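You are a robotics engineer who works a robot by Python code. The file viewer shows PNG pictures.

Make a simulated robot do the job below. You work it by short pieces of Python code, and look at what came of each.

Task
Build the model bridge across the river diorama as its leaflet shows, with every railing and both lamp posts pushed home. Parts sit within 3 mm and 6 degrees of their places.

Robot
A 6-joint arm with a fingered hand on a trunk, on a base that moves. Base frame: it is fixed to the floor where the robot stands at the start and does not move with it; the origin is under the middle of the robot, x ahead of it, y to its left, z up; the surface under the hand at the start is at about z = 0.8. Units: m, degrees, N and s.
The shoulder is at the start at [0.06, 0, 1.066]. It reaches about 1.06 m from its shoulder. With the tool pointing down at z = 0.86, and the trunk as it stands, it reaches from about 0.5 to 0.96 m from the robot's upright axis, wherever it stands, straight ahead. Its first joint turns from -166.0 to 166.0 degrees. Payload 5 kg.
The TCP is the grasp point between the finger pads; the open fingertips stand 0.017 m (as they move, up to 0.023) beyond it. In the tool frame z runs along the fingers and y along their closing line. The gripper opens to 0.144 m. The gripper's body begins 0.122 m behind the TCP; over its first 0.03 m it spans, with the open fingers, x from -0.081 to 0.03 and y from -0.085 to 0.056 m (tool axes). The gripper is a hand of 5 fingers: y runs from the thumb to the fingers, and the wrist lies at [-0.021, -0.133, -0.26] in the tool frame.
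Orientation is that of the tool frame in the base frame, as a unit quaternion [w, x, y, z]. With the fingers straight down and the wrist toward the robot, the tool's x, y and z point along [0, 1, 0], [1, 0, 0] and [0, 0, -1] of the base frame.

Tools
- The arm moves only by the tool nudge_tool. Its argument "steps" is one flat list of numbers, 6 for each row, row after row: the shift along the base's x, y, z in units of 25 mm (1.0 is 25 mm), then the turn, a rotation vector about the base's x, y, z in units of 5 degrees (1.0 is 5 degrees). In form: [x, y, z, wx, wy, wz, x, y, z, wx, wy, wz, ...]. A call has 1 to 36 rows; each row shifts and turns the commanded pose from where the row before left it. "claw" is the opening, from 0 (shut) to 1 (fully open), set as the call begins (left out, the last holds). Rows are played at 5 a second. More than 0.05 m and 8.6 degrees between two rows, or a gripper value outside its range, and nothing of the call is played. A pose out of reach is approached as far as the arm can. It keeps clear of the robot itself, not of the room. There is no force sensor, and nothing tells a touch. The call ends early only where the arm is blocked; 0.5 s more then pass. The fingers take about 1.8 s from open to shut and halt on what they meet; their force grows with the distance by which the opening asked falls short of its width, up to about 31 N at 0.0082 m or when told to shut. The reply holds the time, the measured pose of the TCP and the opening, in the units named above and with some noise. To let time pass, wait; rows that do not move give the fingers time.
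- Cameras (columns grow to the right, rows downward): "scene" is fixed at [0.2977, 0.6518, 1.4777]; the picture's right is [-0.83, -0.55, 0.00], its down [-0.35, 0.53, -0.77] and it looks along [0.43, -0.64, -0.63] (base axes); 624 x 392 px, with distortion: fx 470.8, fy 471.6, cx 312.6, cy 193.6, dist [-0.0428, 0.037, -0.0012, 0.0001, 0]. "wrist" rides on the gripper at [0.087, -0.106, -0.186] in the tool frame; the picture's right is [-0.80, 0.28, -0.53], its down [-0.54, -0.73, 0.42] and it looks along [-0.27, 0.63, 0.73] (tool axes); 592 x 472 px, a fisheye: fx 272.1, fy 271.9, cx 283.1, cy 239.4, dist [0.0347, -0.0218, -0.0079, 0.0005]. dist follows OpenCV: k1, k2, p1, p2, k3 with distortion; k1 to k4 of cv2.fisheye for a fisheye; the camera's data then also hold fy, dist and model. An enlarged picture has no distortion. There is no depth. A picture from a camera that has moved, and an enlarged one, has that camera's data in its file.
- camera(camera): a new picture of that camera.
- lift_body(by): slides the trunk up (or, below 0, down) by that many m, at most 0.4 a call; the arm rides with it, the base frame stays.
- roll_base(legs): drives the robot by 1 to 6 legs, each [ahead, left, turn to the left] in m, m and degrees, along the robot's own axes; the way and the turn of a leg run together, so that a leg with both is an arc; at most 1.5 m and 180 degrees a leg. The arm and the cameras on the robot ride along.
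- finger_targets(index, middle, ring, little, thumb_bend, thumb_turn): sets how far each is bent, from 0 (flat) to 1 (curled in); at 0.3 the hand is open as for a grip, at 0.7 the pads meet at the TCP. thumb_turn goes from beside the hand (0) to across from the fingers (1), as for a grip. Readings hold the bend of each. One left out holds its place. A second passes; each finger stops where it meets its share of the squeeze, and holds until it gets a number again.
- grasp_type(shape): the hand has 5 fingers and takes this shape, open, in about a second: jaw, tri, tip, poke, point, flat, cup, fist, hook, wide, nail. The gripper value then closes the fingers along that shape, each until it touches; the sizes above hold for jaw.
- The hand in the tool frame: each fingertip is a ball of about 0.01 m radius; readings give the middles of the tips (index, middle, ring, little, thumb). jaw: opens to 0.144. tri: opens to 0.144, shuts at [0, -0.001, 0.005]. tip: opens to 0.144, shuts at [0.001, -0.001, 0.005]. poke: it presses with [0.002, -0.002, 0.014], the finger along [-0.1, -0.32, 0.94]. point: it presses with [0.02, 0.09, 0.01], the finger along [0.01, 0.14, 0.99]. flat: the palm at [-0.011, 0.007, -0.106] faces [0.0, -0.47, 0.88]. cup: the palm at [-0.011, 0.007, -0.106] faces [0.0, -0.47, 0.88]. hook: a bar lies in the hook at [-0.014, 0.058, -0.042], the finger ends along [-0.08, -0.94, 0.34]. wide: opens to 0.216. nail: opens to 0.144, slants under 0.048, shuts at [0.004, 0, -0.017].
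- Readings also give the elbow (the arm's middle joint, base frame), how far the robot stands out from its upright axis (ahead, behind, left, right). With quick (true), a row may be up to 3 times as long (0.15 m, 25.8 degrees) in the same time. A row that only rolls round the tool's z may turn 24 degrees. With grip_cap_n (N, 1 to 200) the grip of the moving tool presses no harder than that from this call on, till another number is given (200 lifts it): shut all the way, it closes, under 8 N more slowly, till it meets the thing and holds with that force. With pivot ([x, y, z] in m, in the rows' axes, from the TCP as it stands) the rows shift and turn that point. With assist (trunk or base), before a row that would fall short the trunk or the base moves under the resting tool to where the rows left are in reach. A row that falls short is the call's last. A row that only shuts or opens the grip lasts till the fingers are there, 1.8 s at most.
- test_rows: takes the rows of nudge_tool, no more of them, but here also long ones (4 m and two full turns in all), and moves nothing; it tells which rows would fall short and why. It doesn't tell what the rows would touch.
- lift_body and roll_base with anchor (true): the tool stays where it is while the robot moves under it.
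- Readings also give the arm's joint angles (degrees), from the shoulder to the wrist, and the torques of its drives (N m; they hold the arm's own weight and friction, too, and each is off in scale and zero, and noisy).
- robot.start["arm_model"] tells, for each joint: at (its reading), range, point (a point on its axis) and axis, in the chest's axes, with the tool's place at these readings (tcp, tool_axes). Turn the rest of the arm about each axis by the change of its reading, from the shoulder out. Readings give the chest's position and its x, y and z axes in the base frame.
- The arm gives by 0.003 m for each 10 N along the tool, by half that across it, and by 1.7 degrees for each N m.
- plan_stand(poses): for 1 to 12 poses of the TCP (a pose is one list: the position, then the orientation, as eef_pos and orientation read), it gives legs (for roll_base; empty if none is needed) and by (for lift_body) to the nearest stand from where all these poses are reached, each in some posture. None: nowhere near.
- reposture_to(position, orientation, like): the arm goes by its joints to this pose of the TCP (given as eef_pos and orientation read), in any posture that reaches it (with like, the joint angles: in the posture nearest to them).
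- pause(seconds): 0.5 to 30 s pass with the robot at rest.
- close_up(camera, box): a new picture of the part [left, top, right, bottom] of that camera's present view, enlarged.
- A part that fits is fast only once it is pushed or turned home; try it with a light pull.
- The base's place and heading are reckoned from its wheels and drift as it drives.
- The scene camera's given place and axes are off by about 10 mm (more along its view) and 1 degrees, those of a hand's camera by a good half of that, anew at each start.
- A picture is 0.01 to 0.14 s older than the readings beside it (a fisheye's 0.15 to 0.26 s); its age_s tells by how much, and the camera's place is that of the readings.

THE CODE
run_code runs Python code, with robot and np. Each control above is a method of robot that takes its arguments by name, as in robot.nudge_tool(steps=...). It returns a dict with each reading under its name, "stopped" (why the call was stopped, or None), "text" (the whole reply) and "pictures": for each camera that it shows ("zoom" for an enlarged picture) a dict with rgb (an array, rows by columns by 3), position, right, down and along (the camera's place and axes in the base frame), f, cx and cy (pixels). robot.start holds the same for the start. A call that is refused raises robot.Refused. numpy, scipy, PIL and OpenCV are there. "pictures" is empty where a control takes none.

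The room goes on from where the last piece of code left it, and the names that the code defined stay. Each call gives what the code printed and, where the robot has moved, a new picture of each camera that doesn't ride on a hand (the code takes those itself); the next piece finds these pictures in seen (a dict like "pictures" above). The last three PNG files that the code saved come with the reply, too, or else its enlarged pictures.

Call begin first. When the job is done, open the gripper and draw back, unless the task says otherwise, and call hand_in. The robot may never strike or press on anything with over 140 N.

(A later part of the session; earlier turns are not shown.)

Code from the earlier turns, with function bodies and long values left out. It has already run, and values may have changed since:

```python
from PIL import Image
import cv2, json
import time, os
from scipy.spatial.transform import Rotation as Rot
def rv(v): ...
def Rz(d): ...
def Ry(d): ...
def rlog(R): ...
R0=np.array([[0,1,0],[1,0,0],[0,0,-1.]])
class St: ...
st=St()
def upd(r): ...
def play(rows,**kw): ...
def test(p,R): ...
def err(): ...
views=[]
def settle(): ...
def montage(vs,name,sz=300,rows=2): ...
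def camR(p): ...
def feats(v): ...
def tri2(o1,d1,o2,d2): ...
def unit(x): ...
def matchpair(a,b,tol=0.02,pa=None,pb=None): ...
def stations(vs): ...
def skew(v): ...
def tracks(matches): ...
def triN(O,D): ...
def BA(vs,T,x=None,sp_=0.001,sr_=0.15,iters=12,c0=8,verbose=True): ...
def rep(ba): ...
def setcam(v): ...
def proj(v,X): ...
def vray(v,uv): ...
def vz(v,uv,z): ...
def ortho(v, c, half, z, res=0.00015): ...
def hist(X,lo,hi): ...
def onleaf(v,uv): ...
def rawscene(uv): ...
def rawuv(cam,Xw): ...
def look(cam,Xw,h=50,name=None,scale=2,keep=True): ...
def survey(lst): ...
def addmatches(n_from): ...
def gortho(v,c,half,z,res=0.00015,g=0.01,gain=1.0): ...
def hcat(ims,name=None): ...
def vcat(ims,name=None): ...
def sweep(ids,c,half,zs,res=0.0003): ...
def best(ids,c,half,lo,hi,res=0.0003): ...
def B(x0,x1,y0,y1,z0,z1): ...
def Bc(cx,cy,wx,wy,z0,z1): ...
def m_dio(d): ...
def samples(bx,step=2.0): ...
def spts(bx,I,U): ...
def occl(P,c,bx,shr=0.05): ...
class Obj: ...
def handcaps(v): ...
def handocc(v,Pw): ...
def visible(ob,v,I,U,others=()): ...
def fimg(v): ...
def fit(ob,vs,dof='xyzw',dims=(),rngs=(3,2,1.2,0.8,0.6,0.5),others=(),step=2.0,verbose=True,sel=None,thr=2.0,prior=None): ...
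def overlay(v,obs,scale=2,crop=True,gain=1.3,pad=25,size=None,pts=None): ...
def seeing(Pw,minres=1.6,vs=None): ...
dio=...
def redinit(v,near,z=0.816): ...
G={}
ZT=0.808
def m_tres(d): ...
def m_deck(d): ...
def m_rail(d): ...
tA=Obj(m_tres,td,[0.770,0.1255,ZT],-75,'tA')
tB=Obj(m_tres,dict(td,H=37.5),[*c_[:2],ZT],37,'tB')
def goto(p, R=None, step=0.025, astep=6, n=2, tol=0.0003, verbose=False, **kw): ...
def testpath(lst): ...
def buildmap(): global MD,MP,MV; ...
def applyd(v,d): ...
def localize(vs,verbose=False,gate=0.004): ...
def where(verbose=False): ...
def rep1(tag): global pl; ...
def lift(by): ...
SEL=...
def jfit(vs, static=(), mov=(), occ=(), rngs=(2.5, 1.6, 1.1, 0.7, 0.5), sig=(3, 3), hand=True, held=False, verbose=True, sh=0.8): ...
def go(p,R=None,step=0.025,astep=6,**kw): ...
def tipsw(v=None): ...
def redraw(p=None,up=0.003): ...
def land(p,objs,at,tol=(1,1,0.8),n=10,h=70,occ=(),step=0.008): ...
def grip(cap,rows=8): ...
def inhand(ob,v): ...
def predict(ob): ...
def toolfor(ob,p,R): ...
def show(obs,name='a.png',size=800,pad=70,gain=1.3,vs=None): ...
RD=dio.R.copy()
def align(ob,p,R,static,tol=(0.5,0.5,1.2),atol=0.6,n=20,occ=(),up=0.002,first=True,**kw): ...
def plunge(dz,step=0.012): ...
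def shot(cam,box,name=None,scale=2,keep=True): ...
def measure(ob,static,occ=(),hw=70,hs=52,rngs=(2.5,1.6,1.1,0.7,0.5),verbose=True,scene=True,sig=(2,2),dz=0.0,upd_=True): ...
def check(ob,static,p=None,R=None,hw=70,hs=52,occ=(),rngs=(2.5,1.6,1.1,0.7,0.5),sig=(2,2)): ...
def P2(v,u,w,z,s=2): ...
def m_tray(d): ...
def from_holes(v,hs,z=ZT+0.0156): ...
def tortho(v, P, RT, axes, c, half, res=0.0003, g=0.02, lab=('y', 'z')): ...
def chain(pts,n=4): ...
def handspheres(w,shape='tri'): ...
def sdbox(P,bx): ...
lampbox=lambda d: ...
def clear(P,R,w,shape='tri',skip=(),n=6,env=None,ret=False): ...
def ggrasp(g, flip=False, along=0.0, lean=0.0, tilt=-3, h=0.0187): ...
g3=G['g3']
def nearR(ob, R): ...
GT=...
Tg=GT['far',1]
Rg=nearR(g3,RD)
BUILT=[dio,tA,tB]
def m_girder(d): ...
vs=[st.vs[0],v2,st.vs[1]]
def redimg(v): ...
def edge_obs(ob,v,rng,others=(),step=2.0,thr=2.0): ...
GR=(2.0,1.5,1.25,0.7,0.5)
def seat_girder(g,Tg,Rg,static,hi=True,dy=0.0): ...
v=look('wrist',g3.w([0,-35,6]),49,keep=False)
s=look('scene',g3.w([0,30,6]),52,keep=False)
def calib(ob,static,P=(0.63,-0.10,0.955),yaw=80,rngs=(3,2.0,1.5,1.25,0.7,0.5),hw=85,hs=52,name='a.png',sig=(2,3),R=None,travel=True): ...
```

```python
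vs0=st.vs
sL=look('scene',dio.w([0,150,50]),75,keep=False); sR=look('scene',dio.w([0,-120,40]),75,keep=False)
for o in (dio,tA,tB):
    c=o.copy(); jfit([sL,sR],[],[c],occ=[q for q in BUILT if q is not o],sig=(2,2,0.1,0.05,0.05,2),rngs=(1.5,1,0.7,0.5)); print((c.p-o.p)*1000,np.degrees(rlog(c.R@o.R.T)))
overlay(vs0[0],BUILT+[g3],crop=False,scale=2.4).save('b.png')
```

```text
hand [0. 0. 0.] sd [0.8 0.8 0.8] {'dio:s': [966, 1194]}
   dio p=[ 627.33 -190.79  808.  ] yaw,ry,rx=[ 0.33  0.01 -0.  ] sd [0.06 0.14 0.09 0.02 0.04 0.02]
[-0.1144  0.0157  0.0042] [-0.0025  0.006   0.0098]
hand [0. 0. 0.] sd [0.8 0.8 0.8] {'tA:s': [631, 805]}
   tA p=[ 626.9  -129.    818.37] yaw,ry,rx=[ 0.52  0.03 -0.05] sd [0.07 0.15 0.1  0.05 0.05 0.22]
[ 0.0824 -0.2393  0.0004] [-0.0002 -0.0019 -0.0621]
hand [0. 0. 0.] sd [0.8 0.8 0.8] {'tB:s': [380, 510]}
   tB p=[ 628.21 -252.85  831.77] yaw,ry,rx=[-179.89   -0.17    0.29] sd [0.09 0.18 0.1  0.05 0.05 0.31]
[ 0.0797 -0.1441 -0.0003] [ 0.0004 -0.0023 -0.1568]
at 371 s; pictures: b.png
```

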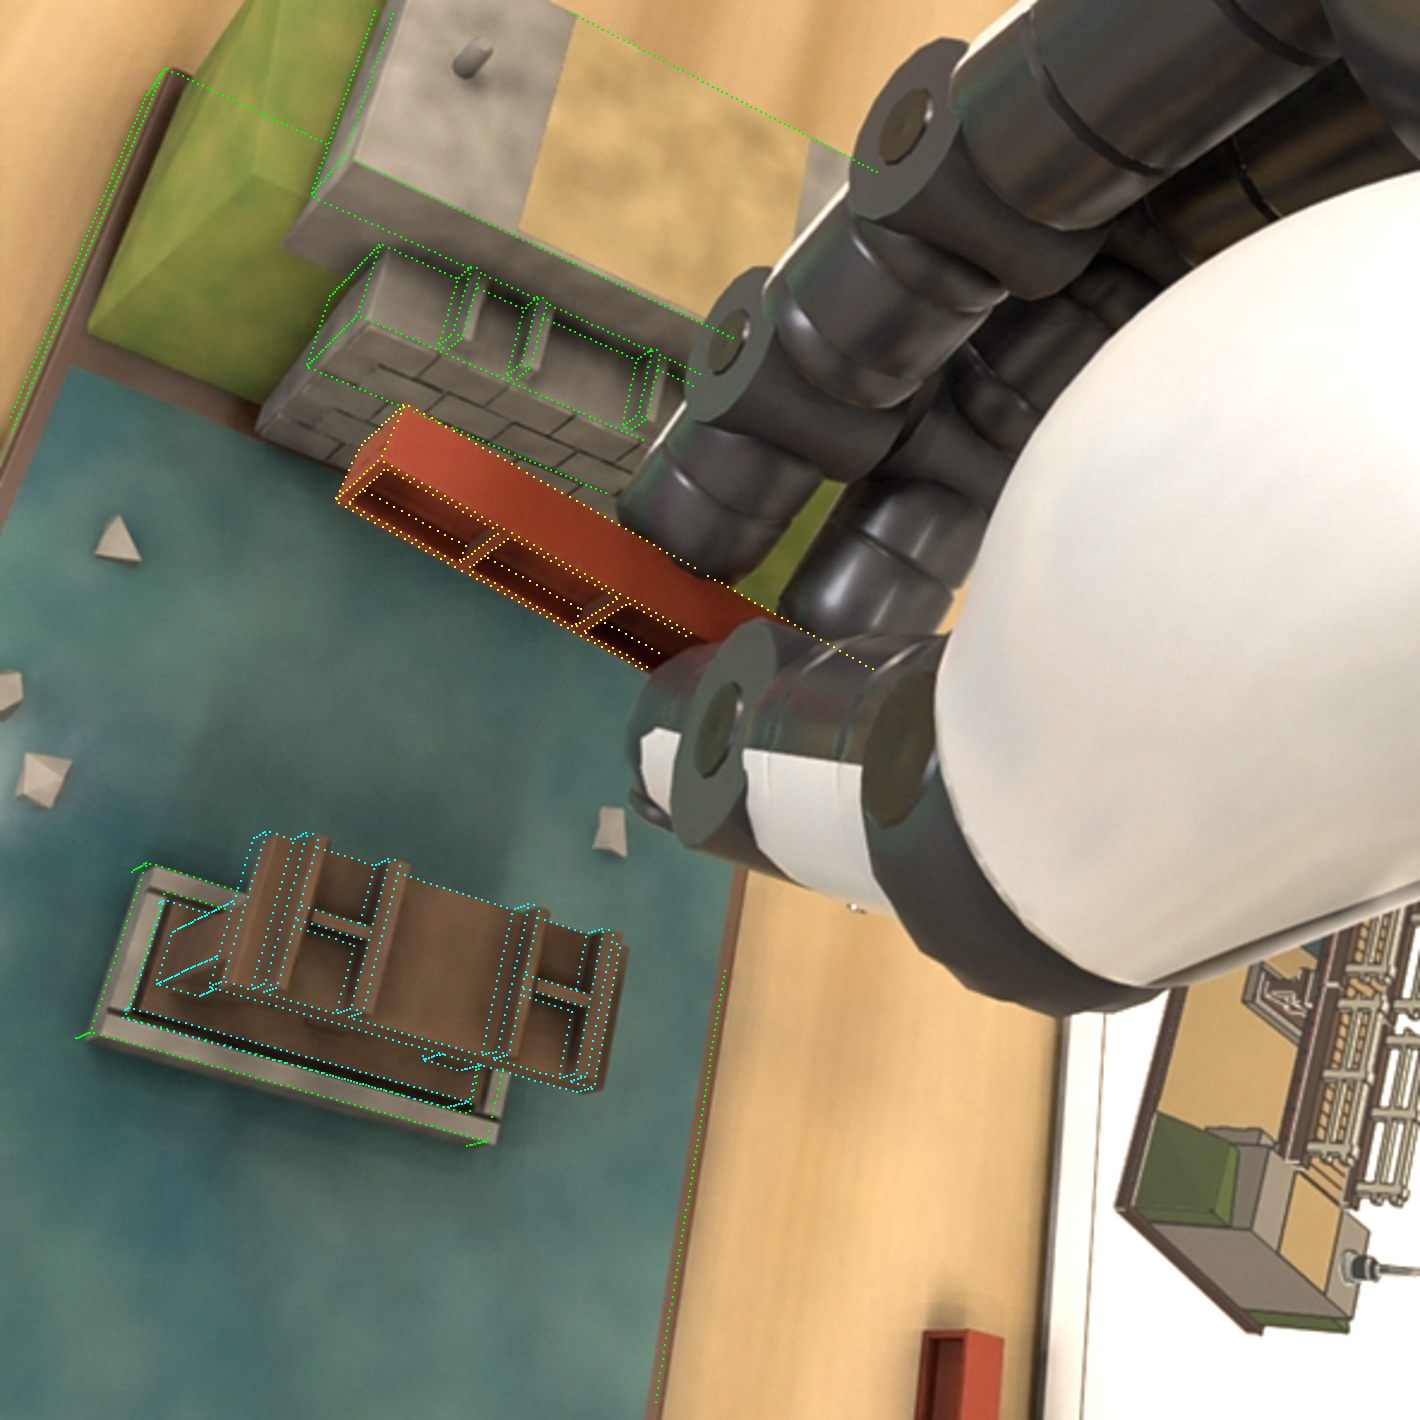

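```python
def edge_obs(ob,v,rng,others=(),step=2.0,thr=2.0,raw=False):
    bx=ob.bx(); key=(bx.tobytes(),step)
    if getattr(ob,'_k',None)!=key:
        I,U,AX=samples(bx,step); sel=SEL.get(ob.fn.__name__)
        if sel: k=sel(spts(bx,I,U),I,AX,ob); I,U,AX=I[k],U[k],AX[k]
        ob._k=key; ob._s=(I,U,AX)
    I,U,AX=ob._s
    ok=visible(ob,v,I,U,others)
    if ok.sum()<2: return None
    i,u,ax=I[ok],U[ok],AX[ok]; P=spts(bx,i,u); Pw=ob.w(P); uv=proj(v,Pw); tg=proj(v,ob.w(P+np.eye(3)[ax]))-uv
    sc=v['f']/((Pw.mean(0)-v['o'])@v['R'][:,2])/1000
    good=np.linalg.norm(tg,axis=1)>0.25*sc; tg=unit(tg); n=np.c_[-tg[:,1],tg[:,0]]
    sil=np.zeros(len(P),bool)
    if ob.fn is m_girder:
        lo,hi=bx[:,:3].min(0),bx[:,3:].max(0); c=(v['o']-ob.p)@ob.R*1000
        onlo,onhi=abs(P-lo)<1e-6,abs(P-hi)<1e-6; nf=(onlo|onhi).sum(1); front=((onlo&(c<lo))|(onhi&(c>hi))).sum(1)
        sil=(nf==2)&(front==1); cc=proj(v,ob.w((lo+hi)/2)); n[sil]*=np.sign(((uv-cc)*n).sum(1))[sil][:,None]
        good&=sil|((raw or rng<1.2)&(abs(P[:,0])>3.9)&(nf==1))
    R_=max(rng*sc,1.5); s=np.arange(-np.ceil(R_)-1,np.ceil(R_)+1.01,0.5)
    def profile(img):
        prof=0
        for a in (-0.5*sc,0,0.5*sc):
            Q=(uv[:,None]+n[:,None]*s[None,:,None]+tg[:,None]*a).astype(np.float32)
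            prof=prof+cv2.remap(img,Q[...,0],Q[...,1],cv2.INTER_LINEAR,borderMode=cv2.BORDER_REPLICATE)/3
        return prof
    prof=profile(fimg(v)); g=np.linalg.norm(prof[:,2:]-prof[:,:-2],axis=2)
    if sil.any():
        pr=profile(redimg(v)); gr=np.maximum(pr[:,:-2]-pr[:,2:],0); gr*=(gr>3); g[sil]=gr[sil]
    s=s[1:-1]
    if raw:
        J=np.stack([((proj(v,Pw+0.001*np.eye(3)[k])-uv)*n).sum(1) for k in range(3)],1)
        return dict(g=np.sqrt(np.minimum(g[good],25)),J=J[good],s0=s[0])
    pk=np.zeros_like(g); pk[:,1:-1]=(g[:,1:-1]>=g[:,:-2])&(g[:,1:-1]>g[:,2:])
    sco=np.minimum(g,25)**0.7*pk*np.exp(-0.5*(s/(0.6*R_))**2); j=np.clip(sco.argmax(1),1,len(s)-2); r_=np.arange(len(j))
    a,b,c_=g[r_,j-1],g[r_,j],g[r_,j+1]; off=s[j]+0.5*np.clip(0.5*(a-c_)/(a-2*b+c_-1e-9),-1,1)
    N=int(good.sum()); good&=(b>thr)&(sco.max(1)>0)
    if good.sum()==0: return None
    return dict(ob=ob,v=v,P=P[good],t=(uv+n*off[:,None])[good],n=n[good],sc=sc,w=np.minimum(b[good]/10,1)**0.5,N=N)
def gridsearch(objs,vs,occ=(),half=3.0,step=0.3,sig=1.0,mean=(0,0,0)):
    # best shift (mm) of the objects against the pictures
    a=np.arange(-half,half+1e-6,step); Gd=np.stack(np.meshgrid(a,a,a,indexing='ij'),-1).reshape(-1,3).astype(np.float32); S=np.zeros(len(Gd)); N=0
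    for o in objs:
        for v in vs:
            e=edge_obs(o,v,half*1.9,[q for q in list(objs)+list(occ) if q is not o],3.0 if o.fn is m_dio else 2.0,raw=True)
            if e is None or len(e['g'])==0: continue
            idx=np.clip(np.rint((e['J'].astype(np.float32)@Gd.T-e['s0'])*2).astype(int),0,e['g'].shape[1]-1); S+=np.take_along_axis(e['g'],idx,1).sum(0); N+=len(idx)
    if N==0: return np.zeros(3)
    S=S/N-0.02*(((Gd-mean)/sig)**2).sum(1)*min(1,150/N+0.3); return Gd[S.argmax()].astype(float)
def loc(v,static,occ=(),half=3.0):
    vs=v if isinstance(v,list) else [v]
    for w in vs: setcam(w); w['o0'],w['R0']=w['o'],w['R']; applyd(w,np.zeros(6))
    m=(vs[0]['eef']-st.p)*500
    t=gridsearch(static,vs,occ,half,step=half/10,mean=m,sig=0.8*half/3) if static else np.zeros(3)
    for w in vs: w['d']=np.r_[-t/1000,0,0,0]; applyd(w,w['d'])
FINE=(1.0,0.7,0.5,0.4)
def measure(ob,static,occ=(),hw=70,hs=52,rngs=FINE,verbose=True,scene=True,sig=(2,2),dz=0.0,upd_=True,search=2.4,cal=False,extra=None):
    if cal: ob.hp,ob.hR=ob.hp0.copy(),ob.hR0.copy()
    predict(ob); b=ob.bx(); c=ob.w((b[:,:3].min(0)+b[:,3:].max(0))/2)+[0,0,dz]
    v=look('wrist',c,hw,keep=False); vs=[v]
    if extra is not None: vs.append(look('wrist',extra[:3],extra[3],keep=False))
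    ob.p=v['eef']+v['eR']@ob.hp; ob.R=v['eR']@ob.hR
    loc(list(vs),static,[ob]+list(occ)); d=v['d'][:3].copy()
    if scene: vs.append(look('scene',c,hs,keep=False))
    ob.p=ob.p+d
    if search: ob.p=ob.p+gridsearch([ob],vs,list(static)+list(occ),search,search/8,sig=search/2)/1000
    ob.p=ob.p-d
    f=jfit(vs,static,[ob],occ,rngs,held=True,verbose=verbose,sig=sig)
    if upd_: inhand(ob,v)
    st.vs=vs; st.f=f; return vs
def check(ob,static,p=None,R=None,hw=70,hs=52,occ=(),rngs=(1.5,)+FINE,sig=(2,2),search=2.4):
    if p is not None: ob.p=np.array(p,float).copy(); ob.R=R.copy()
    b=ob.bx(); c=ob.w((b[:,:3].min(0)+b[:,3:].max(0))/2)
    st.vs=[look('wrist',c,hw,keep=False),look('scene',c,hs,keep=False)]; loc(st.vs[0],static,[ob]+list(occ))
    if search: ob.p=ob.p+gridsearch([ob],st.vs,list(static)+list(occ),search,search/8,sig=search/2)/1000
    jfit(st.vs,static,[ob],occ,rngs,sig=sig)
    if p is not None: print('off mm',np.round((ob.p-p)*1000,2),'deg',np.round(np.degrees(rlog(ob.R@R.T)),2))
t0=time.time(); calib(g3,BUILT,travel=False,rngs=(1.5,)+FINE); print(time.time()-t0)
```

```text
hand [-1.76  0.88 -1.06] sd [0.1  0.1  0.19] {'dio:w': [253, 290], 'tA:w': [313, 392], 'g3:w': [116, 132], 'g3:s': [92, 116]}
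   g3 p=[ 627.45 -100.06  927.58] yaw,ry,rx=[-97.46  -1.99   0.57] sd [0.11 0.17 0.27 0.66 0.36 0.26]
hp [ 0.99 -1.29 17.21] hR [-177.41   -1.7     0.41] 0.0025
4.062746524810791
at 371 s; pictures: a.png
```

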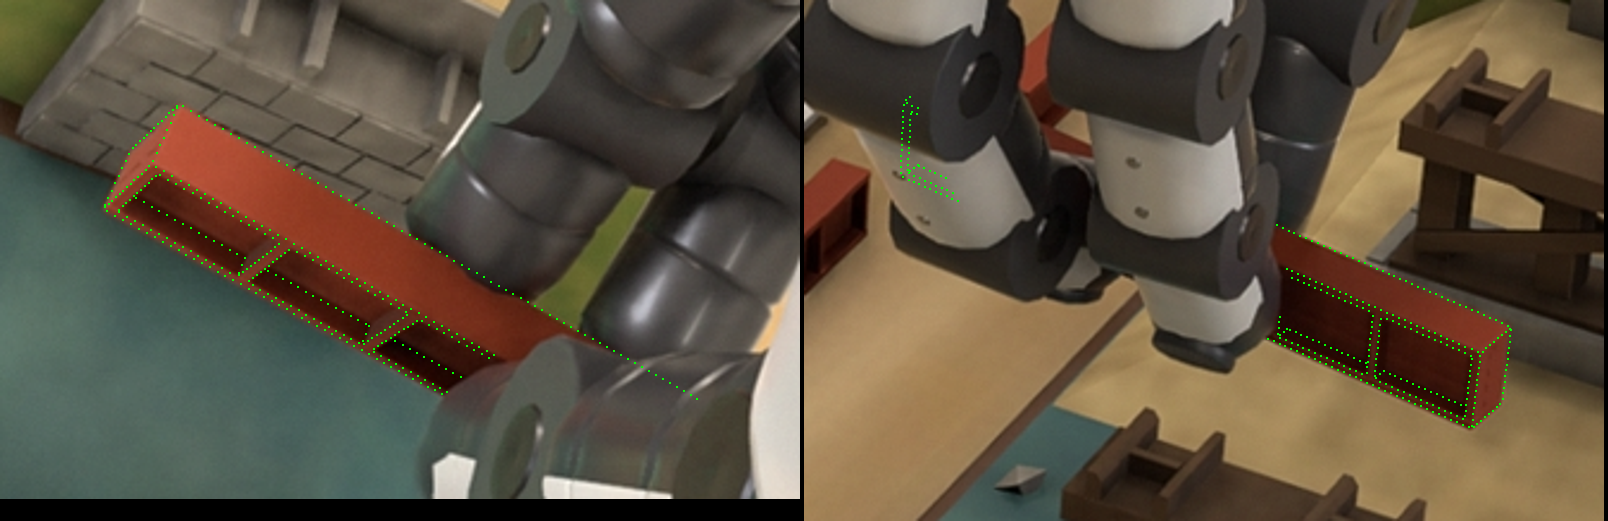

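```python
def align(ob,p,R,static,tol=(0.5,0.5,1.2),atol=0.6,n=20,occ=(),up=0.002,first=True,quiet=False,**kw):
    p=np.array(p,float); offs=[st.off.copy()]
    if first:
        P_,R_=toolfor(ob,p,R); go(P_,R_,step=0.006); upd(robot.pause(seconds=0.5))
    for i in range(n):
        vs=measure(ob,static,occ,verbose=False,**kw); e=(ob.p-p)*1000; a=np.degrees(rlog(ob.R@R.T))
        okk=(abs(e)<tol).all() and (abs(a)<atol).all()
        if not quiet or okk or i==n-1: print(i,'err',np.round(e,2),'ang',np.round(a,2),'hp',np.round(ob.hp*1000,1),list(st.f['q'].values()))
        if okk: return True
        if i==n-1 or np.abs(e).max()>7 or np.abs(a).max()>8: print('gave up',e,a); break
        offs.append(st.cp-vs[0]['P']); st.off=np.mean(offs[-4:],0)
        if (abs(a)>np.array(atol)*0.5).any(): st.tR=rv(-np.radians(a)*0.8*(abs(a)>np.array(atol)*0.4))@st.tR
        redraw(p-(st.tR@(st.cR.T@vs[0]['RT']))@ob.hp,up)
    return False
def seat_girder(g,Tg,Rg,static,hi=True,occ=()):
    kw=dict(hw=85,hs=52,sig=(0.4,0.15,0.2,0.15,1.0,0.3),cal=True,search=0,occ=occ)
    if hi:
        if not align(g,Tg+[0,0,0.0215],Rg,static,tol=(0.9,0.5,1.5),atol=(0.8,3,0.8),n=10,**kw): return False
    if not align(g,Tg+[0,0,0.008],Rg,static,tol=(0.45,0.5,1.3),atol=(0.8,3,0.45),n=12,**kw): return False
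    h=(g.p-Tg)[2]; plunge(h-0.0008,step=0.01); measure(g,static,hw=85,hs=52,sig=(1,0.3,1,1,2,1),cal=True,search=0,occ=occ); print('seat',np.round((g.p-Tg)*1000,2),g.hp*1000,st.w); return True
P_,R_=toolfor(g3,Tg,Rg); go(P_+[0,0,0.05],R_,astep=5); go(P_+[0,0,0.03],step=0.01)
ok=seat_girder(g3,Tg,Rg,BUILT); show([g3]+BUILT,size=900);
```

```text
0 err [ 0.44 -0.23 -0.35] ang [-0.49  0.08  0.14] hp [ 1.  -1.3 17.2] [[180, 218], [124, 148], [9, 9], [113, 127], [100, 145]]
0 err [-0.54  0.1  -0.56] ang [-0.47 -0.24  0.14] hp [ 1.  -1.3 17.2] [[175, 206], [93, 101], [99, 116], [85, 121]]
1 err [-0.12  0.19 -0.27] ang [-0.04  0.32  0.22] hp [ 1.  -1.3 17.2] [[173, 206], [93, 99], [98, 117], [78, 124]]
hand [-0.43  0.03 -1.36] sd [0.1  0.09 0.2 ] {'dio:w': [165, 190], 'tA:w': [71, 80], 'g3:w': [87, 102], 'g3:s': [77, 108]}
   g3 p=[643.48 -76.66 870.03] yaw,ry,rx=[-179.86    0.25   -0.16] sd [0.25 0.17 0.44 0.68 0.65 0.41]
seat [-0.24  0.06  0.73] [ 0.9375 -1.1247 17.0895] 0.0027
at 381 s; pictures: scene, a.png
```

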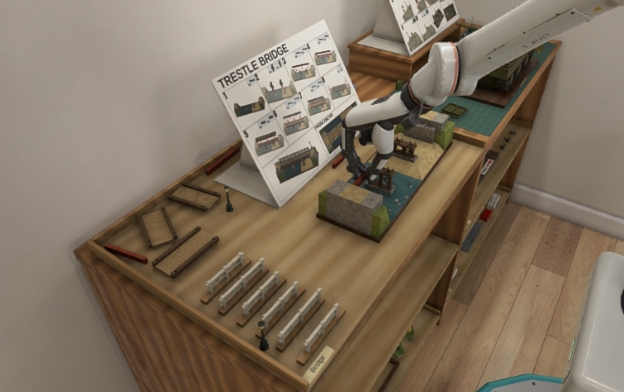

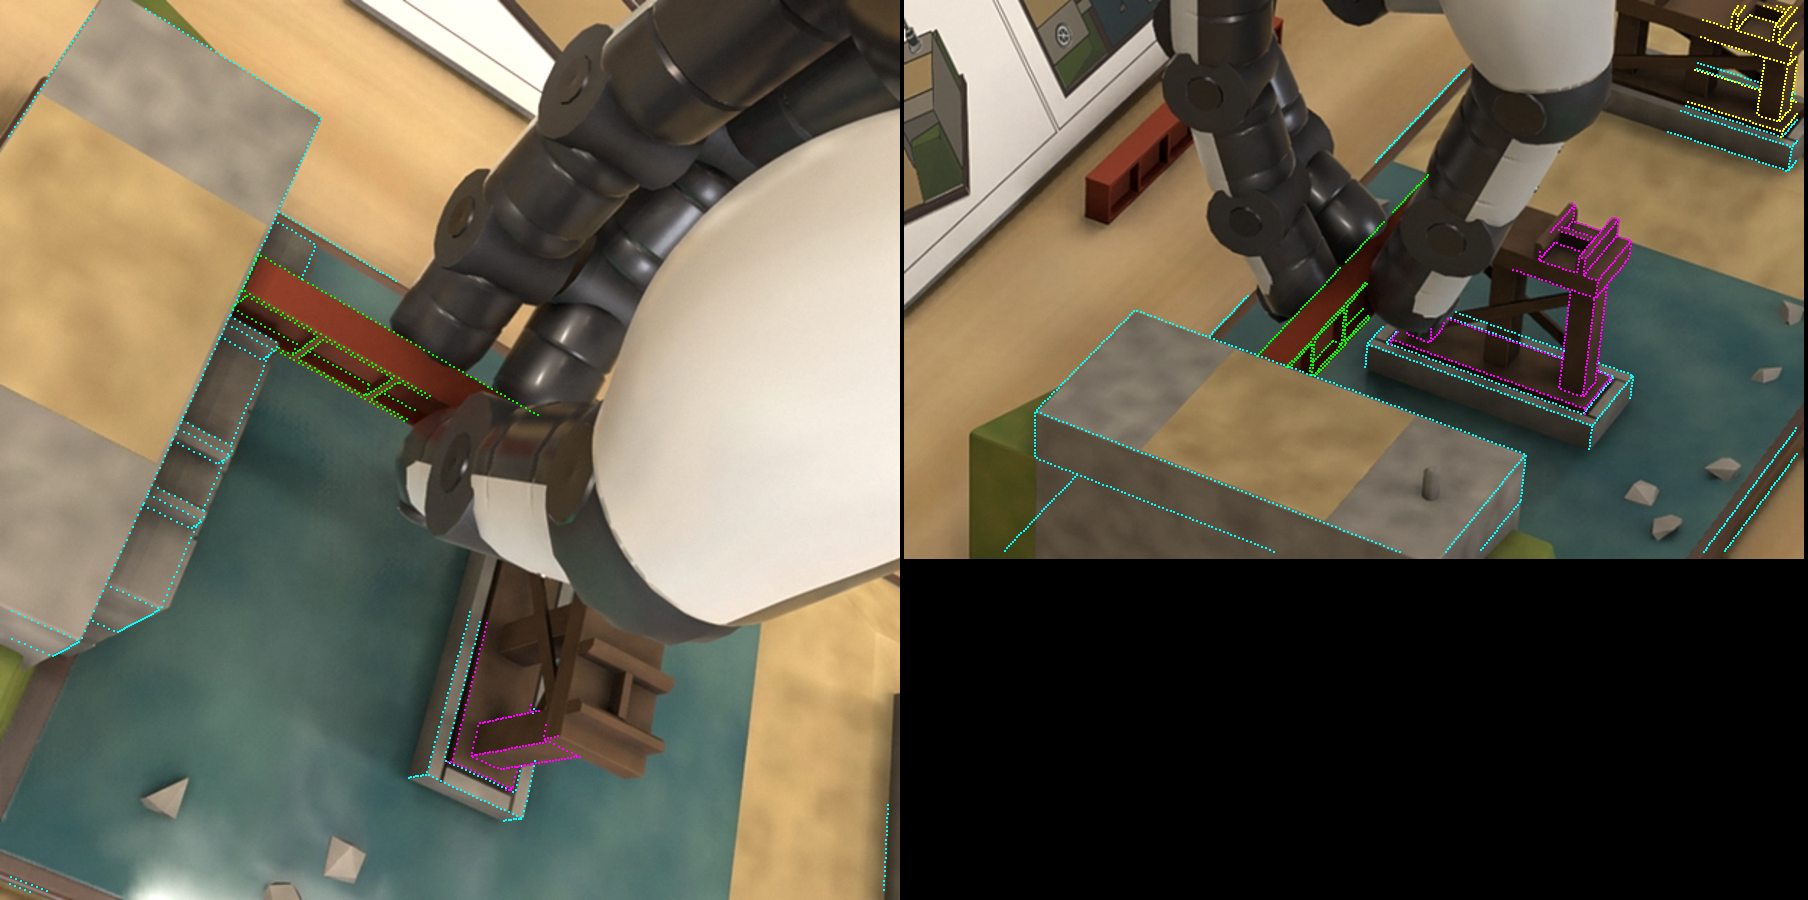

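```python
def release(claw,up=0.03,rows=4):
    play([[0]*6]*rows,claw=claw); go(st.tp+[0,0,0.012],step=0.004); go(st.tp+[0,0,up-0.012],step=0.01); settle()
release(0.11,0.05); check(g3,BUILT,Tg,Rg,hw=85,hs=60); show([g3]+BUILT,size=900); BUILT.append(g3)
for tilt in (-3,-6,-9):
  for w,dx in ((0.016,0),(0.014,-0.001)):
    P_,R_=ggrasp(G['g2'],False,0.008,tilt=tilt); print(tilt,w,clear(P_+[dx,0,0],R_,w,skip=[G['g2']],n=4))
g1=G['g1']; fit(g1,[views[i] for i in (50,12,11,6,20,4,21)],'xyw',rngs=(1.5,1,0.6),sel=lambda P,I,A:(I<2)&((P[:,2]<0.1)|(P[:,2]>13)))
for yaw in (90,-90):
  for lean in (0,10,20,30):
    R_=Ry(-lean)@Rz(yaw)@R0; P_=g1.p+[0,0,0.0128]-R_@[0,0,0.0048]; print(yaw,lean,clear(P_,R_,0.112,'tip',skip=[g1],n=4))
```

```text
hand [-1.02  0.35 -0.66] sd [0.09 0.07 0.16] {'dio:w': [304, 348], 'tA:w': [208, 248], 'tB:w': [6, 6], 'g3:w': [140, 156], 'g3:s': [149, 214]}
   g3 p=[644.35 -77.21 868.54] yaw,ry,rx=[179.86   0.97   0.39] sd [0.19 0.21 0.37 0.53 0.51 0.25]
off mm [ 0.63 -0.49 -0.76] deg [-0.38 -0.98 -0.46]
-3 0.016 [(-1.2, 'middle', 'leaflet'), (0.8, 'nailT', 'table'), (3.2, 'thumb', 'diox'), (5.3, 'nailI', 'stand')]
-3 0.014 [(0.3, 'middle', 'leaflet'), (0.8, 'nailT', 'table'), (3.1, 'thumb', 'diox'), (6.5, 'nailI', 'stand')]
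-6 0.016 [(-0.3, 'nailT', 'table'), (0.3, 'middle', 'leaflet'), (2.4, 'thumb', 'diox'), (5.6, 'nailI', 'stand')]
-6 0.014 [(-0.2, 'nailT', 'table'), (1.7, 'middle', 'leaflet'), (2.3, 'thumb', 'diox'), (6.9, 'thumb', 'dio')]
-9 0.016 [(-1.4, 'nailT', 'table'), (1.4, 'thumb', 'diox'), (1.7, 'middle', 'leaflet'), (5.1, 'thumb', 'dio')]
-9 0.014 [(-1.2, 'nailT', 'table'), (1.4, 'thumb', 'diox'), (3.2, 'middle', 'leaflet'), (4.8, 'thumb', 'dio')]
g1 p=[ 761.07 -197.77  808.  ] yaw,ry,rx=[0.04 0.   0.  ] {} med 0.10 [ 986 1070] sd [0.02 0.09 0.04]
90 0 [(-10.6, 'little', 'leaflet'), (-0.9, 'nailI', 'table'), (9.2, 'thumb', 'stand'), (11.0, 'nailT', 'g2')]
90 10 [(-1.6, 'nailI', 'table'), (5.2, 'little', 'leaflet'), (9.4, 'index', 'stand'), (10.6, 'thumb', 'g2')]
90 20 [(-1.9, 'nailI', 'table'), (7.9, 'nailT', 'stand'), (9.2, 'nailI', 'leaflet'), (10.3, 'thumb', 'g2')]
90 30 [(-1.8, 'nailI', 'table'), (6.7, 'nailI', 'stand'), (8.0, 'nailI', 'leaflet'), (9.7, 'thumb', 'g2')]
-90 0 [(-0.9, 'nailI', 'table'), (7.9, 'index', 'stand'), (9.9, 'index', 'leaflet'), (14.3, 'index', 'g2')]
-90 10 [(-1.2, 'nailI', 'table'), (7.9, 'index', 'stand'), (9.0, 'nailI', 'leaflet'), (14.1, 'index', 'g2')]
-90 20 [(-1.2, 'nailI', 'table'), (6.4, 'nailI', 'stand'), (7.6, 'nailI', 'leaflet'), (13.9, 'index', 'g2')]
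-90 30 [(-0.8, 'nailI', 'table'), (5.2, 'nailI', 'stand'), (7.0, 'little', 'diox'), (7.0, 'nailI', 'leaflet')]
at 387 s; pictures: scene, a.png
```

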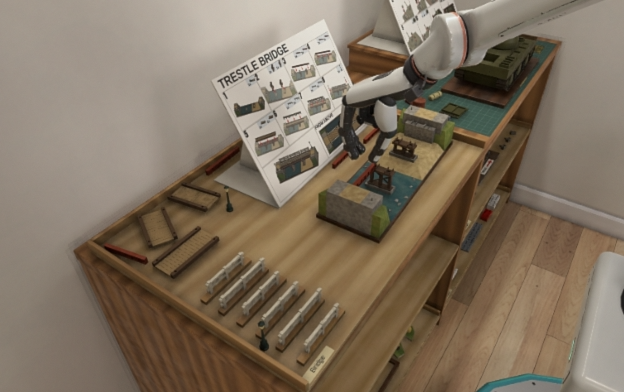

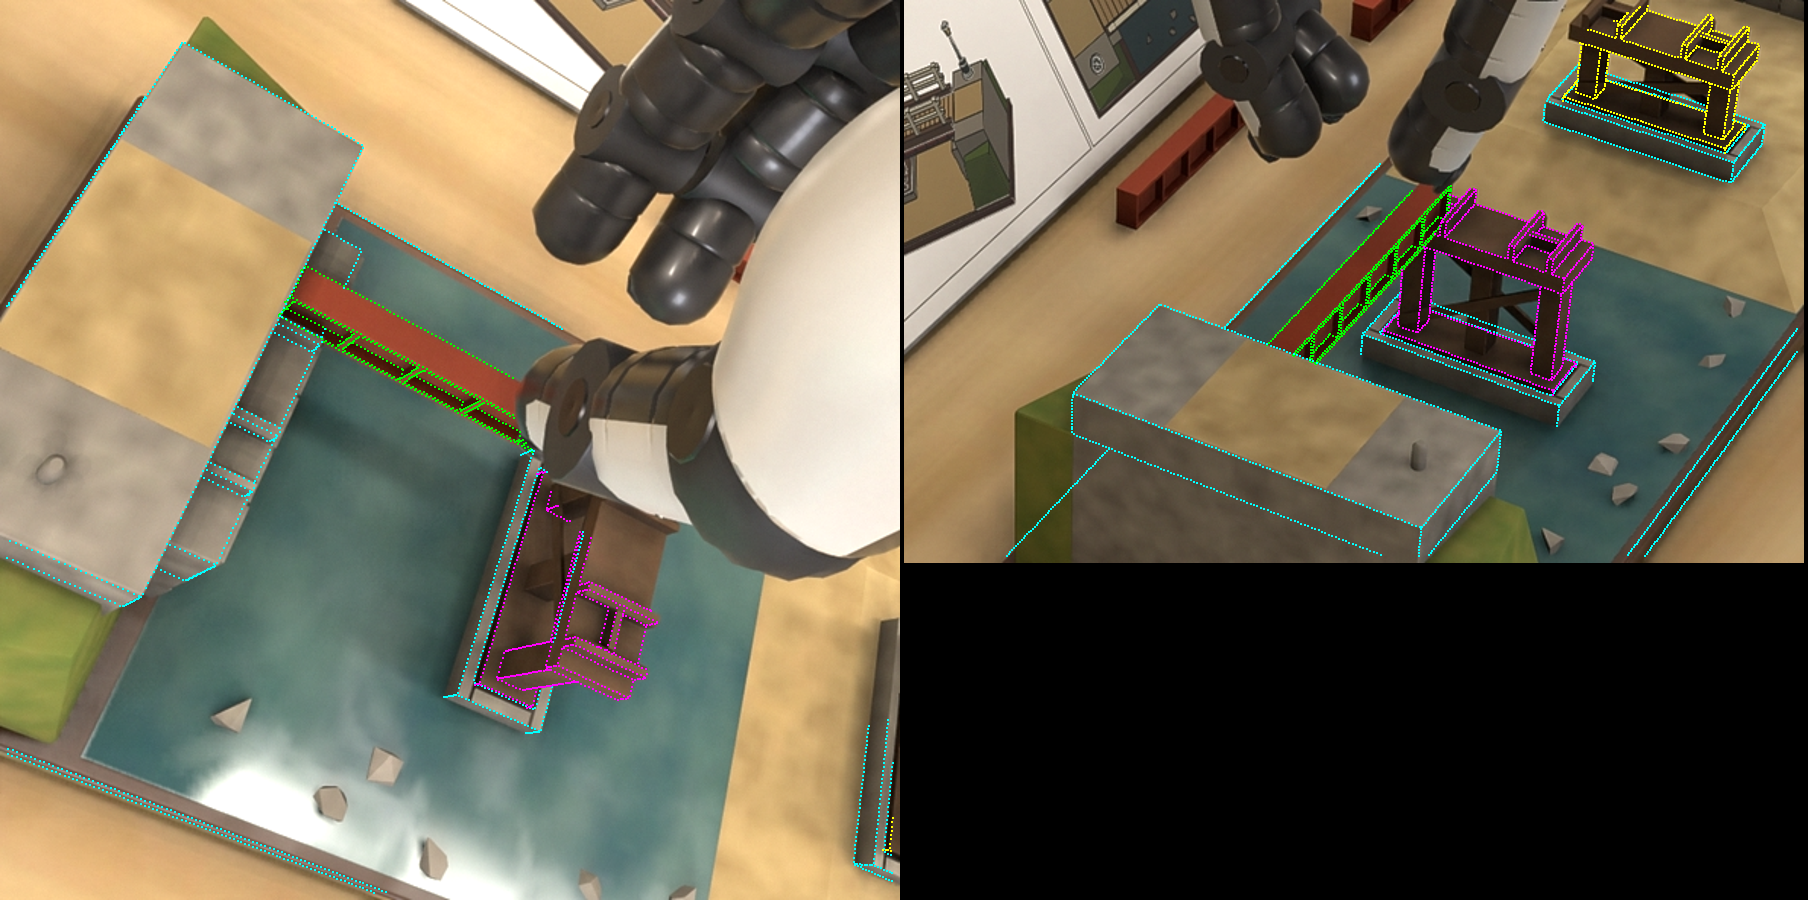

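```python
g3.p[2]=GT['far',1][2]; g3.p[:2]-=[0.0003,-0.0003]; g3.R=Rz(179.9)
g2=G['g2']; g2.p[2]=ZT
P_,R_=ggrasp(g2,False,0.0,tilt=-3,h=0.0184); print(clear(P_,R_,0.016,'tip',skip=[g2]))
for dz in (0.02,0.04,0.06,0.08): print(dz,clear(P_+[0,0,dz],R_,0.016,'tip',skip=[g2],n=3))
go([0.68,-0.2,0.98],R0); upd(robot.grasp_type(shape='tip')); play([[0]*6]*3,claw=0.115); print(st.w,st.tips)
print(testpath([(P_+[0,0,0.12],R_),(P_,R_)]))
go(P_+[-0.01,0,0.13],R_); go(P_+[0,0,0.06],step=0.012); go(P_+[0,0,0.016],step=0.008); settle()
def spot(objs,at,h=85,show_=True,occ=(),hs=60):
    v=look('wrist',at,h,keep=False); loc(v,objs,occ); f=jfit([v],objs,occ=occ,rngs=FINE,verbose=False); e=(v['P']-st.tp)*1000
    print('landed',np.round(e,2),'read',np.round((st.p-st.tp)*1000,1),'sd',np.round(f['sd'][:3],2) if f else None,f['q'] if f else None)
    if show_:
        s=look('scene',at,hs,keep=False); hcat([overlay(v,objs,crop=False,scale=1.4,pts=tipsw(v)),overlay(s,objs,crop=False,scale=1.4,pts=tipsw(v))],'a.png')
    return v
v=spot([g2,g1,dio,tB],g2.p+[-0.02,0.03,0],100)
```

```text
[(-3.2, 'thumb', 'diox'), (0.3, 'nailT', 'table'), (4.9, 'nailI', 'stand'), (5.2, 'thumb', 'dio'), (6.4, 'nailI', 'leaflet'), (52.5, 'ring', 'g6')]
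0.02 [(3.6, 'thumb', 'diox'), (12.6, 'thumb', 'dio'), (16.4, 'nailI', 'leaflet')]
0.04 [(13.1, 'thumb', 'diox'), (19.9, 'thumb', 'dio'), (26.5, 'nailI', 'leaflet')]
0.06 [(22.9, 'nailT', 'diox'), (27.4, 'thumb', 'dio'), (36.5, 'nailI', 'leaflet')]
0.08 [(36.0, 'nailT', 'diox'), (38.6, 'thumb', 'dio'), (46.5, 'nailI', 'leaflet')]
0.0178 [[ 0.0005  0.0186  0.0046]
 [-0.0113 -0.0049 -0.0677]
 [-0.0352 -0.01   -0.08  ]
 [-0.0519 -0.0109 -0.089 ]
 [-0.0004 -0.0192  0.004 ]]
every row is in reach
fingertips at the last pose, as now bent (base frame): [[0.766, -0.346, 0.821], [0.739, -0.359, 0.893], [0.733, -0.382, 0.905], [0.732, -0.399, 0.914], [0.729, -0.347, 0.82]]
landed [ 0.4   0.59 -0.99] read [-0.2 -0.   0.6] sd [0.07 0.05 0.13] {'g2:w': [95, 147], 'g1:w': [104, 149], 'dio:w': [119, 128], 'tB:w': [70, 85]}
at 399 s; pictures: scene, a.png
```

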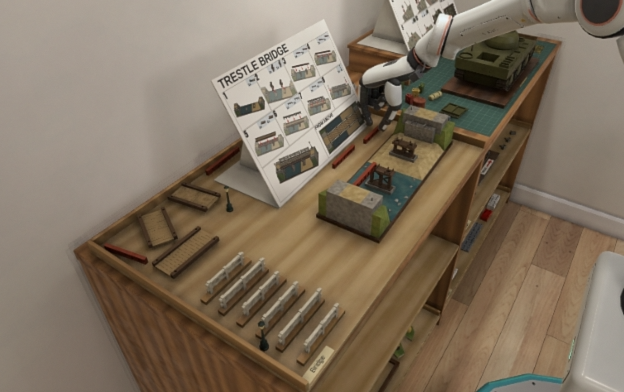

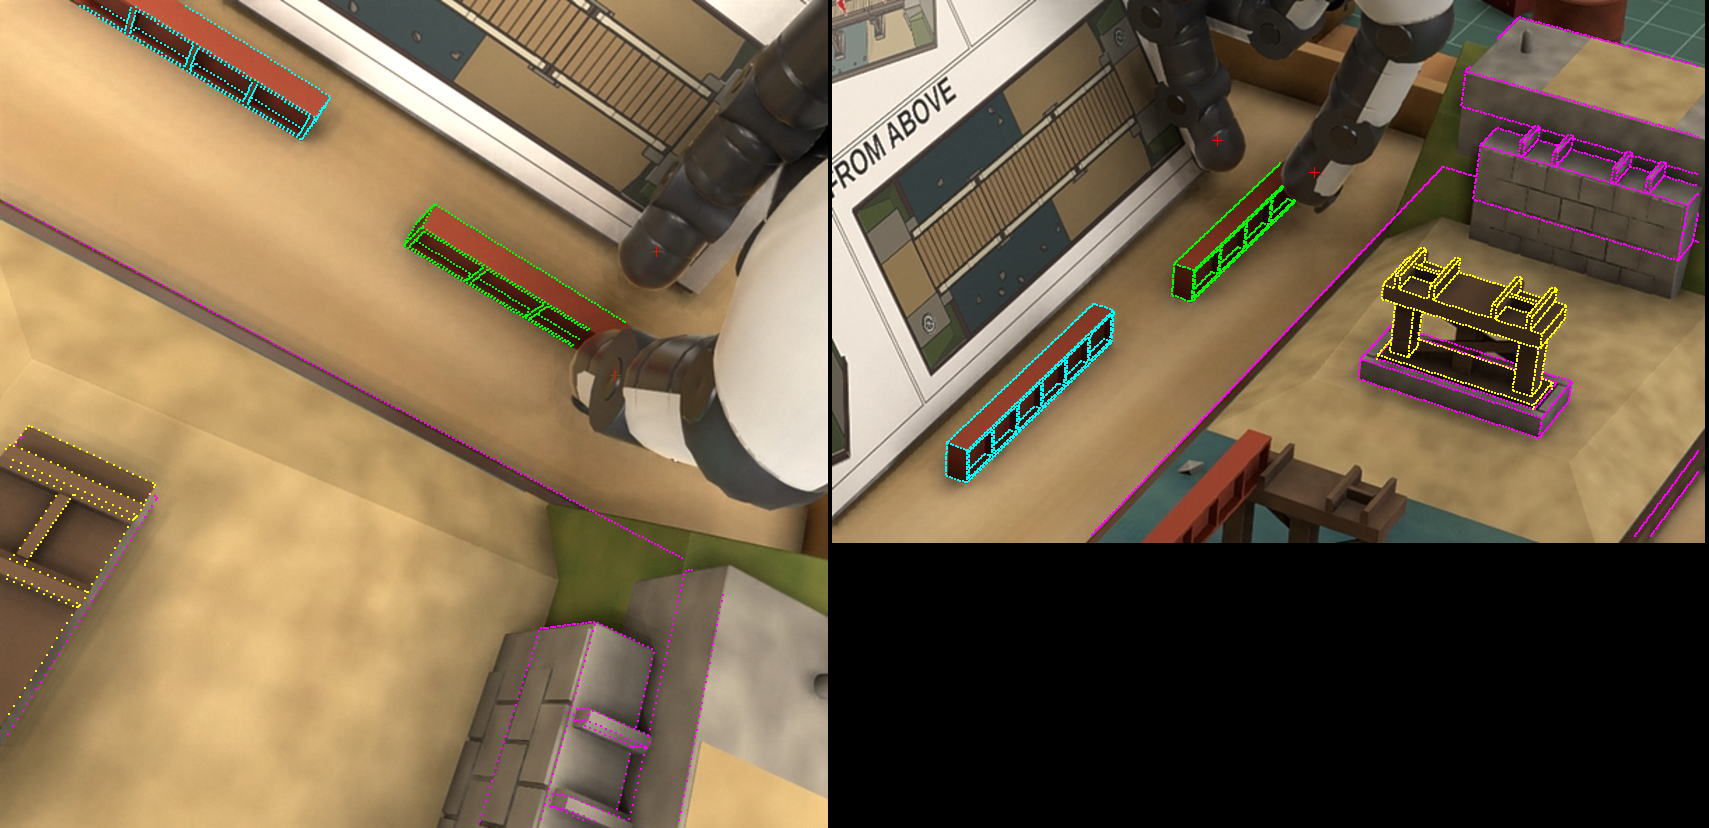

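```python
P_,R_=ggrasp(g2,False,0.004,tilt=-3,h=0.0184)
def land(P_,objs,at,h=100,tol=(1,1.5,0.6),n=5,occ=(),show_=False):
    go(P_,step=0.005); upd(robot.pause(seconds=0.5))
    for i in range(n):
        v=spot(objs,at,h,show_,occ); e=(v['P']-P_)*1000
        if (abs(e)<tol).all() or i==n-1: break
        st.off=st.off-np.clip(e,-2,2)/1000*0.7; redraw()
    return v
v=land(P_,[g2,g1,dio,tB],g2.p+[-0.02,0.03,0],occ=[g3])
inhand(g2,v); grip(5)
measure(g2,[g1,dio,tB],hw=100,rngs=(1.5,)+FINE); print(g2.hp*1000)
go(st.tp+[0,0,0.015],step=0.005); go(st.tp+[-0.005,0,0.06],step=0.01); settle()
measure(g2,[g1,dio,tB],hw=100,rngs=(1.5,)+FINE); print(g2.hp*1000,st.w); show([g2],pad=60);
```

```text
landed [0.43 0.91 0.93] read [1.6 1.  1.9] sd [0.08 0.06 0.14] {'g2:w': [91, 143], 'g1:w': [104, 121], 'dio:w': [101, 107], 'tB:w': [67, 79]}
landed [0.24 0.9  0.77] read [1.6 1.  2.4] sd [0.08 0.06 0.13] {'g2:w': [90, 141], 'g1:w': [83, 121], 'dio:w': [99, 107], 'tB:w': [68, 79]}
landed [-0.17  0.55  0.63] read [0.7 0.7 0.6] sd [0.1  0.06 0.15] {'g2:w': [91, 144], 'g1:w': [98, 122], 'dio:w': [93, 104], 'tB:w': [38, 72]}
landed [ 0.14 -0.45  1.06] read [0.6 0.8 2.4] sd [0.08 0.06 0.14] {'g2:w': [90, 143], 'g1:w': [96, 123], 'dio:w': [97, 105], 'tB:w': [61, 70]}
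landed [-0.4  -0.19  0.74] read [0.6 0.8 2.3] sd [0.08 0.06 0.14] {'g2:w': [90, 143], 'g1:w': [105, 120], 'dio:w': [102, 109], 'tB:w': [65, 73]}
width 0.0046 tips [[0.0025, 0.0125, 0.0059], [-0.0127, -0.004, -0.0811], [-0.0006, -0.0133, 0.004]]
hand [-1.26 -0.43 -0.37] sd [0.12 0.1  0.2 ] {'g1:w': [66, 75], 'dio:w': [72, 88], 'g2:w': [110, 137], 'g2:s': [89, 163]}
   g2 p=[ 749.47 -346.17  809.13] yaw,ry,rx=[ 1.83 -2.4   0.42] sd [0.43 0.2  0.68 0.9  0.72 0.54]
[-2.9678  0.4759 17.8913]
hand [-0.88  0.63 -0.76] sd [0.11 0.13 0.23] {'g1:w': [28, 36], 'dio:w': [94, 101], 'g2:w': [124, 142], 'g2:s': [93, 165]}
   g2 p=[ 745.39 -344.87  880.96] yaw,ry,rx=[ 2.33 -3.59  0.82] sd [0.38 0.18 0.61 0.69 0.63 0.44]
[-2.7585  0.7366 17.4581] 0.0046
at 412 s; pictures: scene, a.png
```

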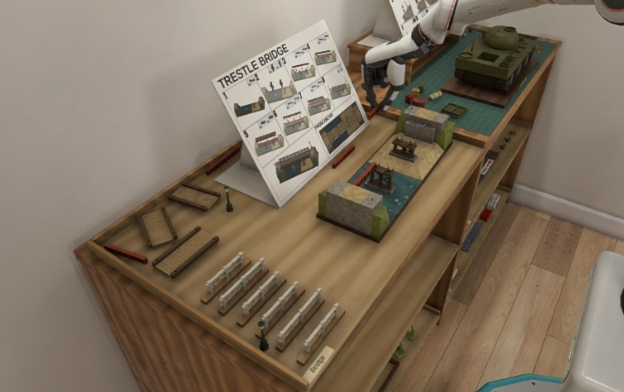

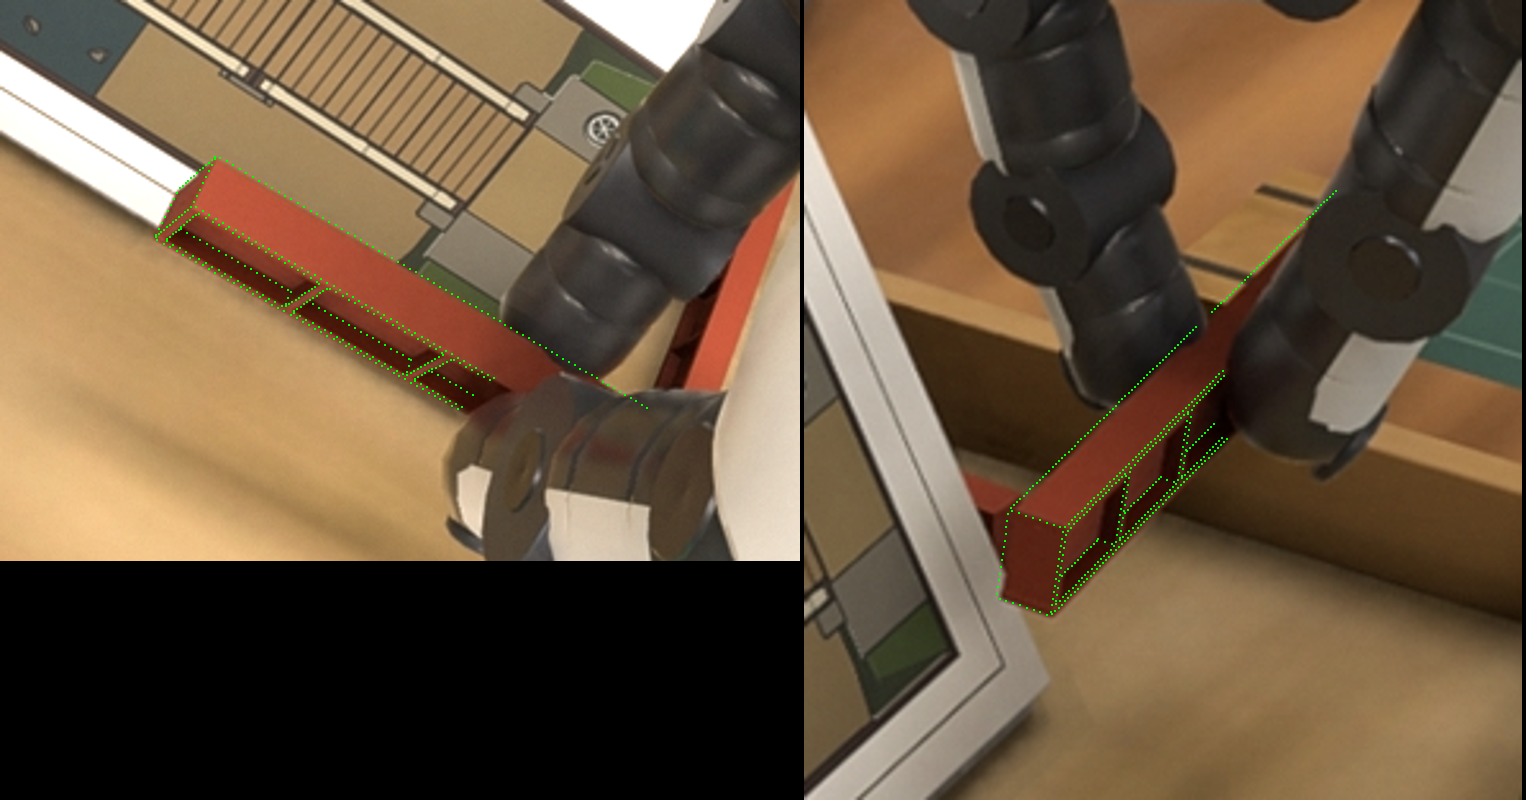

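```python
OFF0=np.array([0.001,0.0014,-0.0005]); print(st.off); st.off=OFF0.copy()
go([0.70,-0.3,0.96],astep=5,step=0.015); go([0.65,-0.15,0.96],Rz(30)@R0,astep=5); calib(g2,BUILT,P=(0.63,-0.10,0.945),rngs=(2,1.5)+FINE,hw=95,name='b.png')
Tg=GT['far',2]; Rg=nearR(g2,RD); P_,R_=toolfor(g2,Tg,Rg); print(clear(P_,R_,0.016,'tip',skip=[g2]))
go(P_+[0,0,0.055],R_,astep=5); go(P_+[0,0,0.03],step=0.01)
ok=seat_girder(g2,Tg,Rg,BUILT); show([g2]+BUILT,size=900);
```

```text
[ 0.0017  0.0002 -0.0012]
hand [ 0.35  0.46 -0.14] sd [0.1  0.1  0.18] {'dio:w': [294, 340], 'tA:w': [315, 375], 'g3:w': [118, 174], 'g2:w': [110, 139], 'g2:s': [225, 231]}
   g2 p=[631.2  -99.77 925.89] yaw,ry,rx=[82.38 -2.57  1.35] sd [0.1  0.13 0.18 0.61 0.14 0.14]
hp [-2.33  0.64 17.87] hR [ 2.29 -2.58  1.74] 0.0033
[(39.3, 'thumb', 'tA'), (45.6, 'index', 'tB'), (49.4, 'nailI', 'dio'), (51.0, 'thumb', 'g3'), (52.2, 'nailI', 'diox'), (59.7, 'nailI', 'table')]
0 err [ 0.16 -0.06 -1.92] ang [-0.33 -0.14  0.34] hp [-2.3  0.6 17.9] [[148, 161], [193, 226], [81, 102], [62, 71], [113, 134], [100, 141]]
1 err [-0.75  0.21 -1.38] ang [-0.39 -0.34  0.23] hp [-2.3  0.6 17.9] [[153, 164], [200, 226], [66, 88], [63, 72], [112, 140], [104, 159]]
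0 err [-0.91  0.39 -1.3 ] ang [0.16 0.17 0.31] hp [-2.3  0.6 17.9] [[142, 155], [216, 260], [37, 54], [67, 81], [114, 137], [77, 136]]
1 err [-0.17 -0.05 -0.46] ang [ 0.13  0.15 -0.2 ] hp [-2.3  0.6 17.9] [[132, 148], [215, 253], [33, 41], [65, 78], [115, 141], [94, 148]]
hand [ 0.53 -0.21 -0.38] sd [0.08 0.06 0.18] {'dio:w': [134, 149], 'tA:w': [225, 268], 'tB:w': [16, 26], 'g3:w': [64, 82], 'g2:w': [116, 135], 'g2:s': [74, 125]}
   g2 p=[ 644.47 -190.75  869.99] yaw,ry,rx=[ 0.32 -0.07 -0.3 ] sd [0.26 0.16 0.51 0.62 0.61 0.32]
seat [ 0.02 -0.04  0.69] [-2.5335  0.8076 18.2637] 0.0033
at 431 s; pictures: scene, b.png, a.png
```

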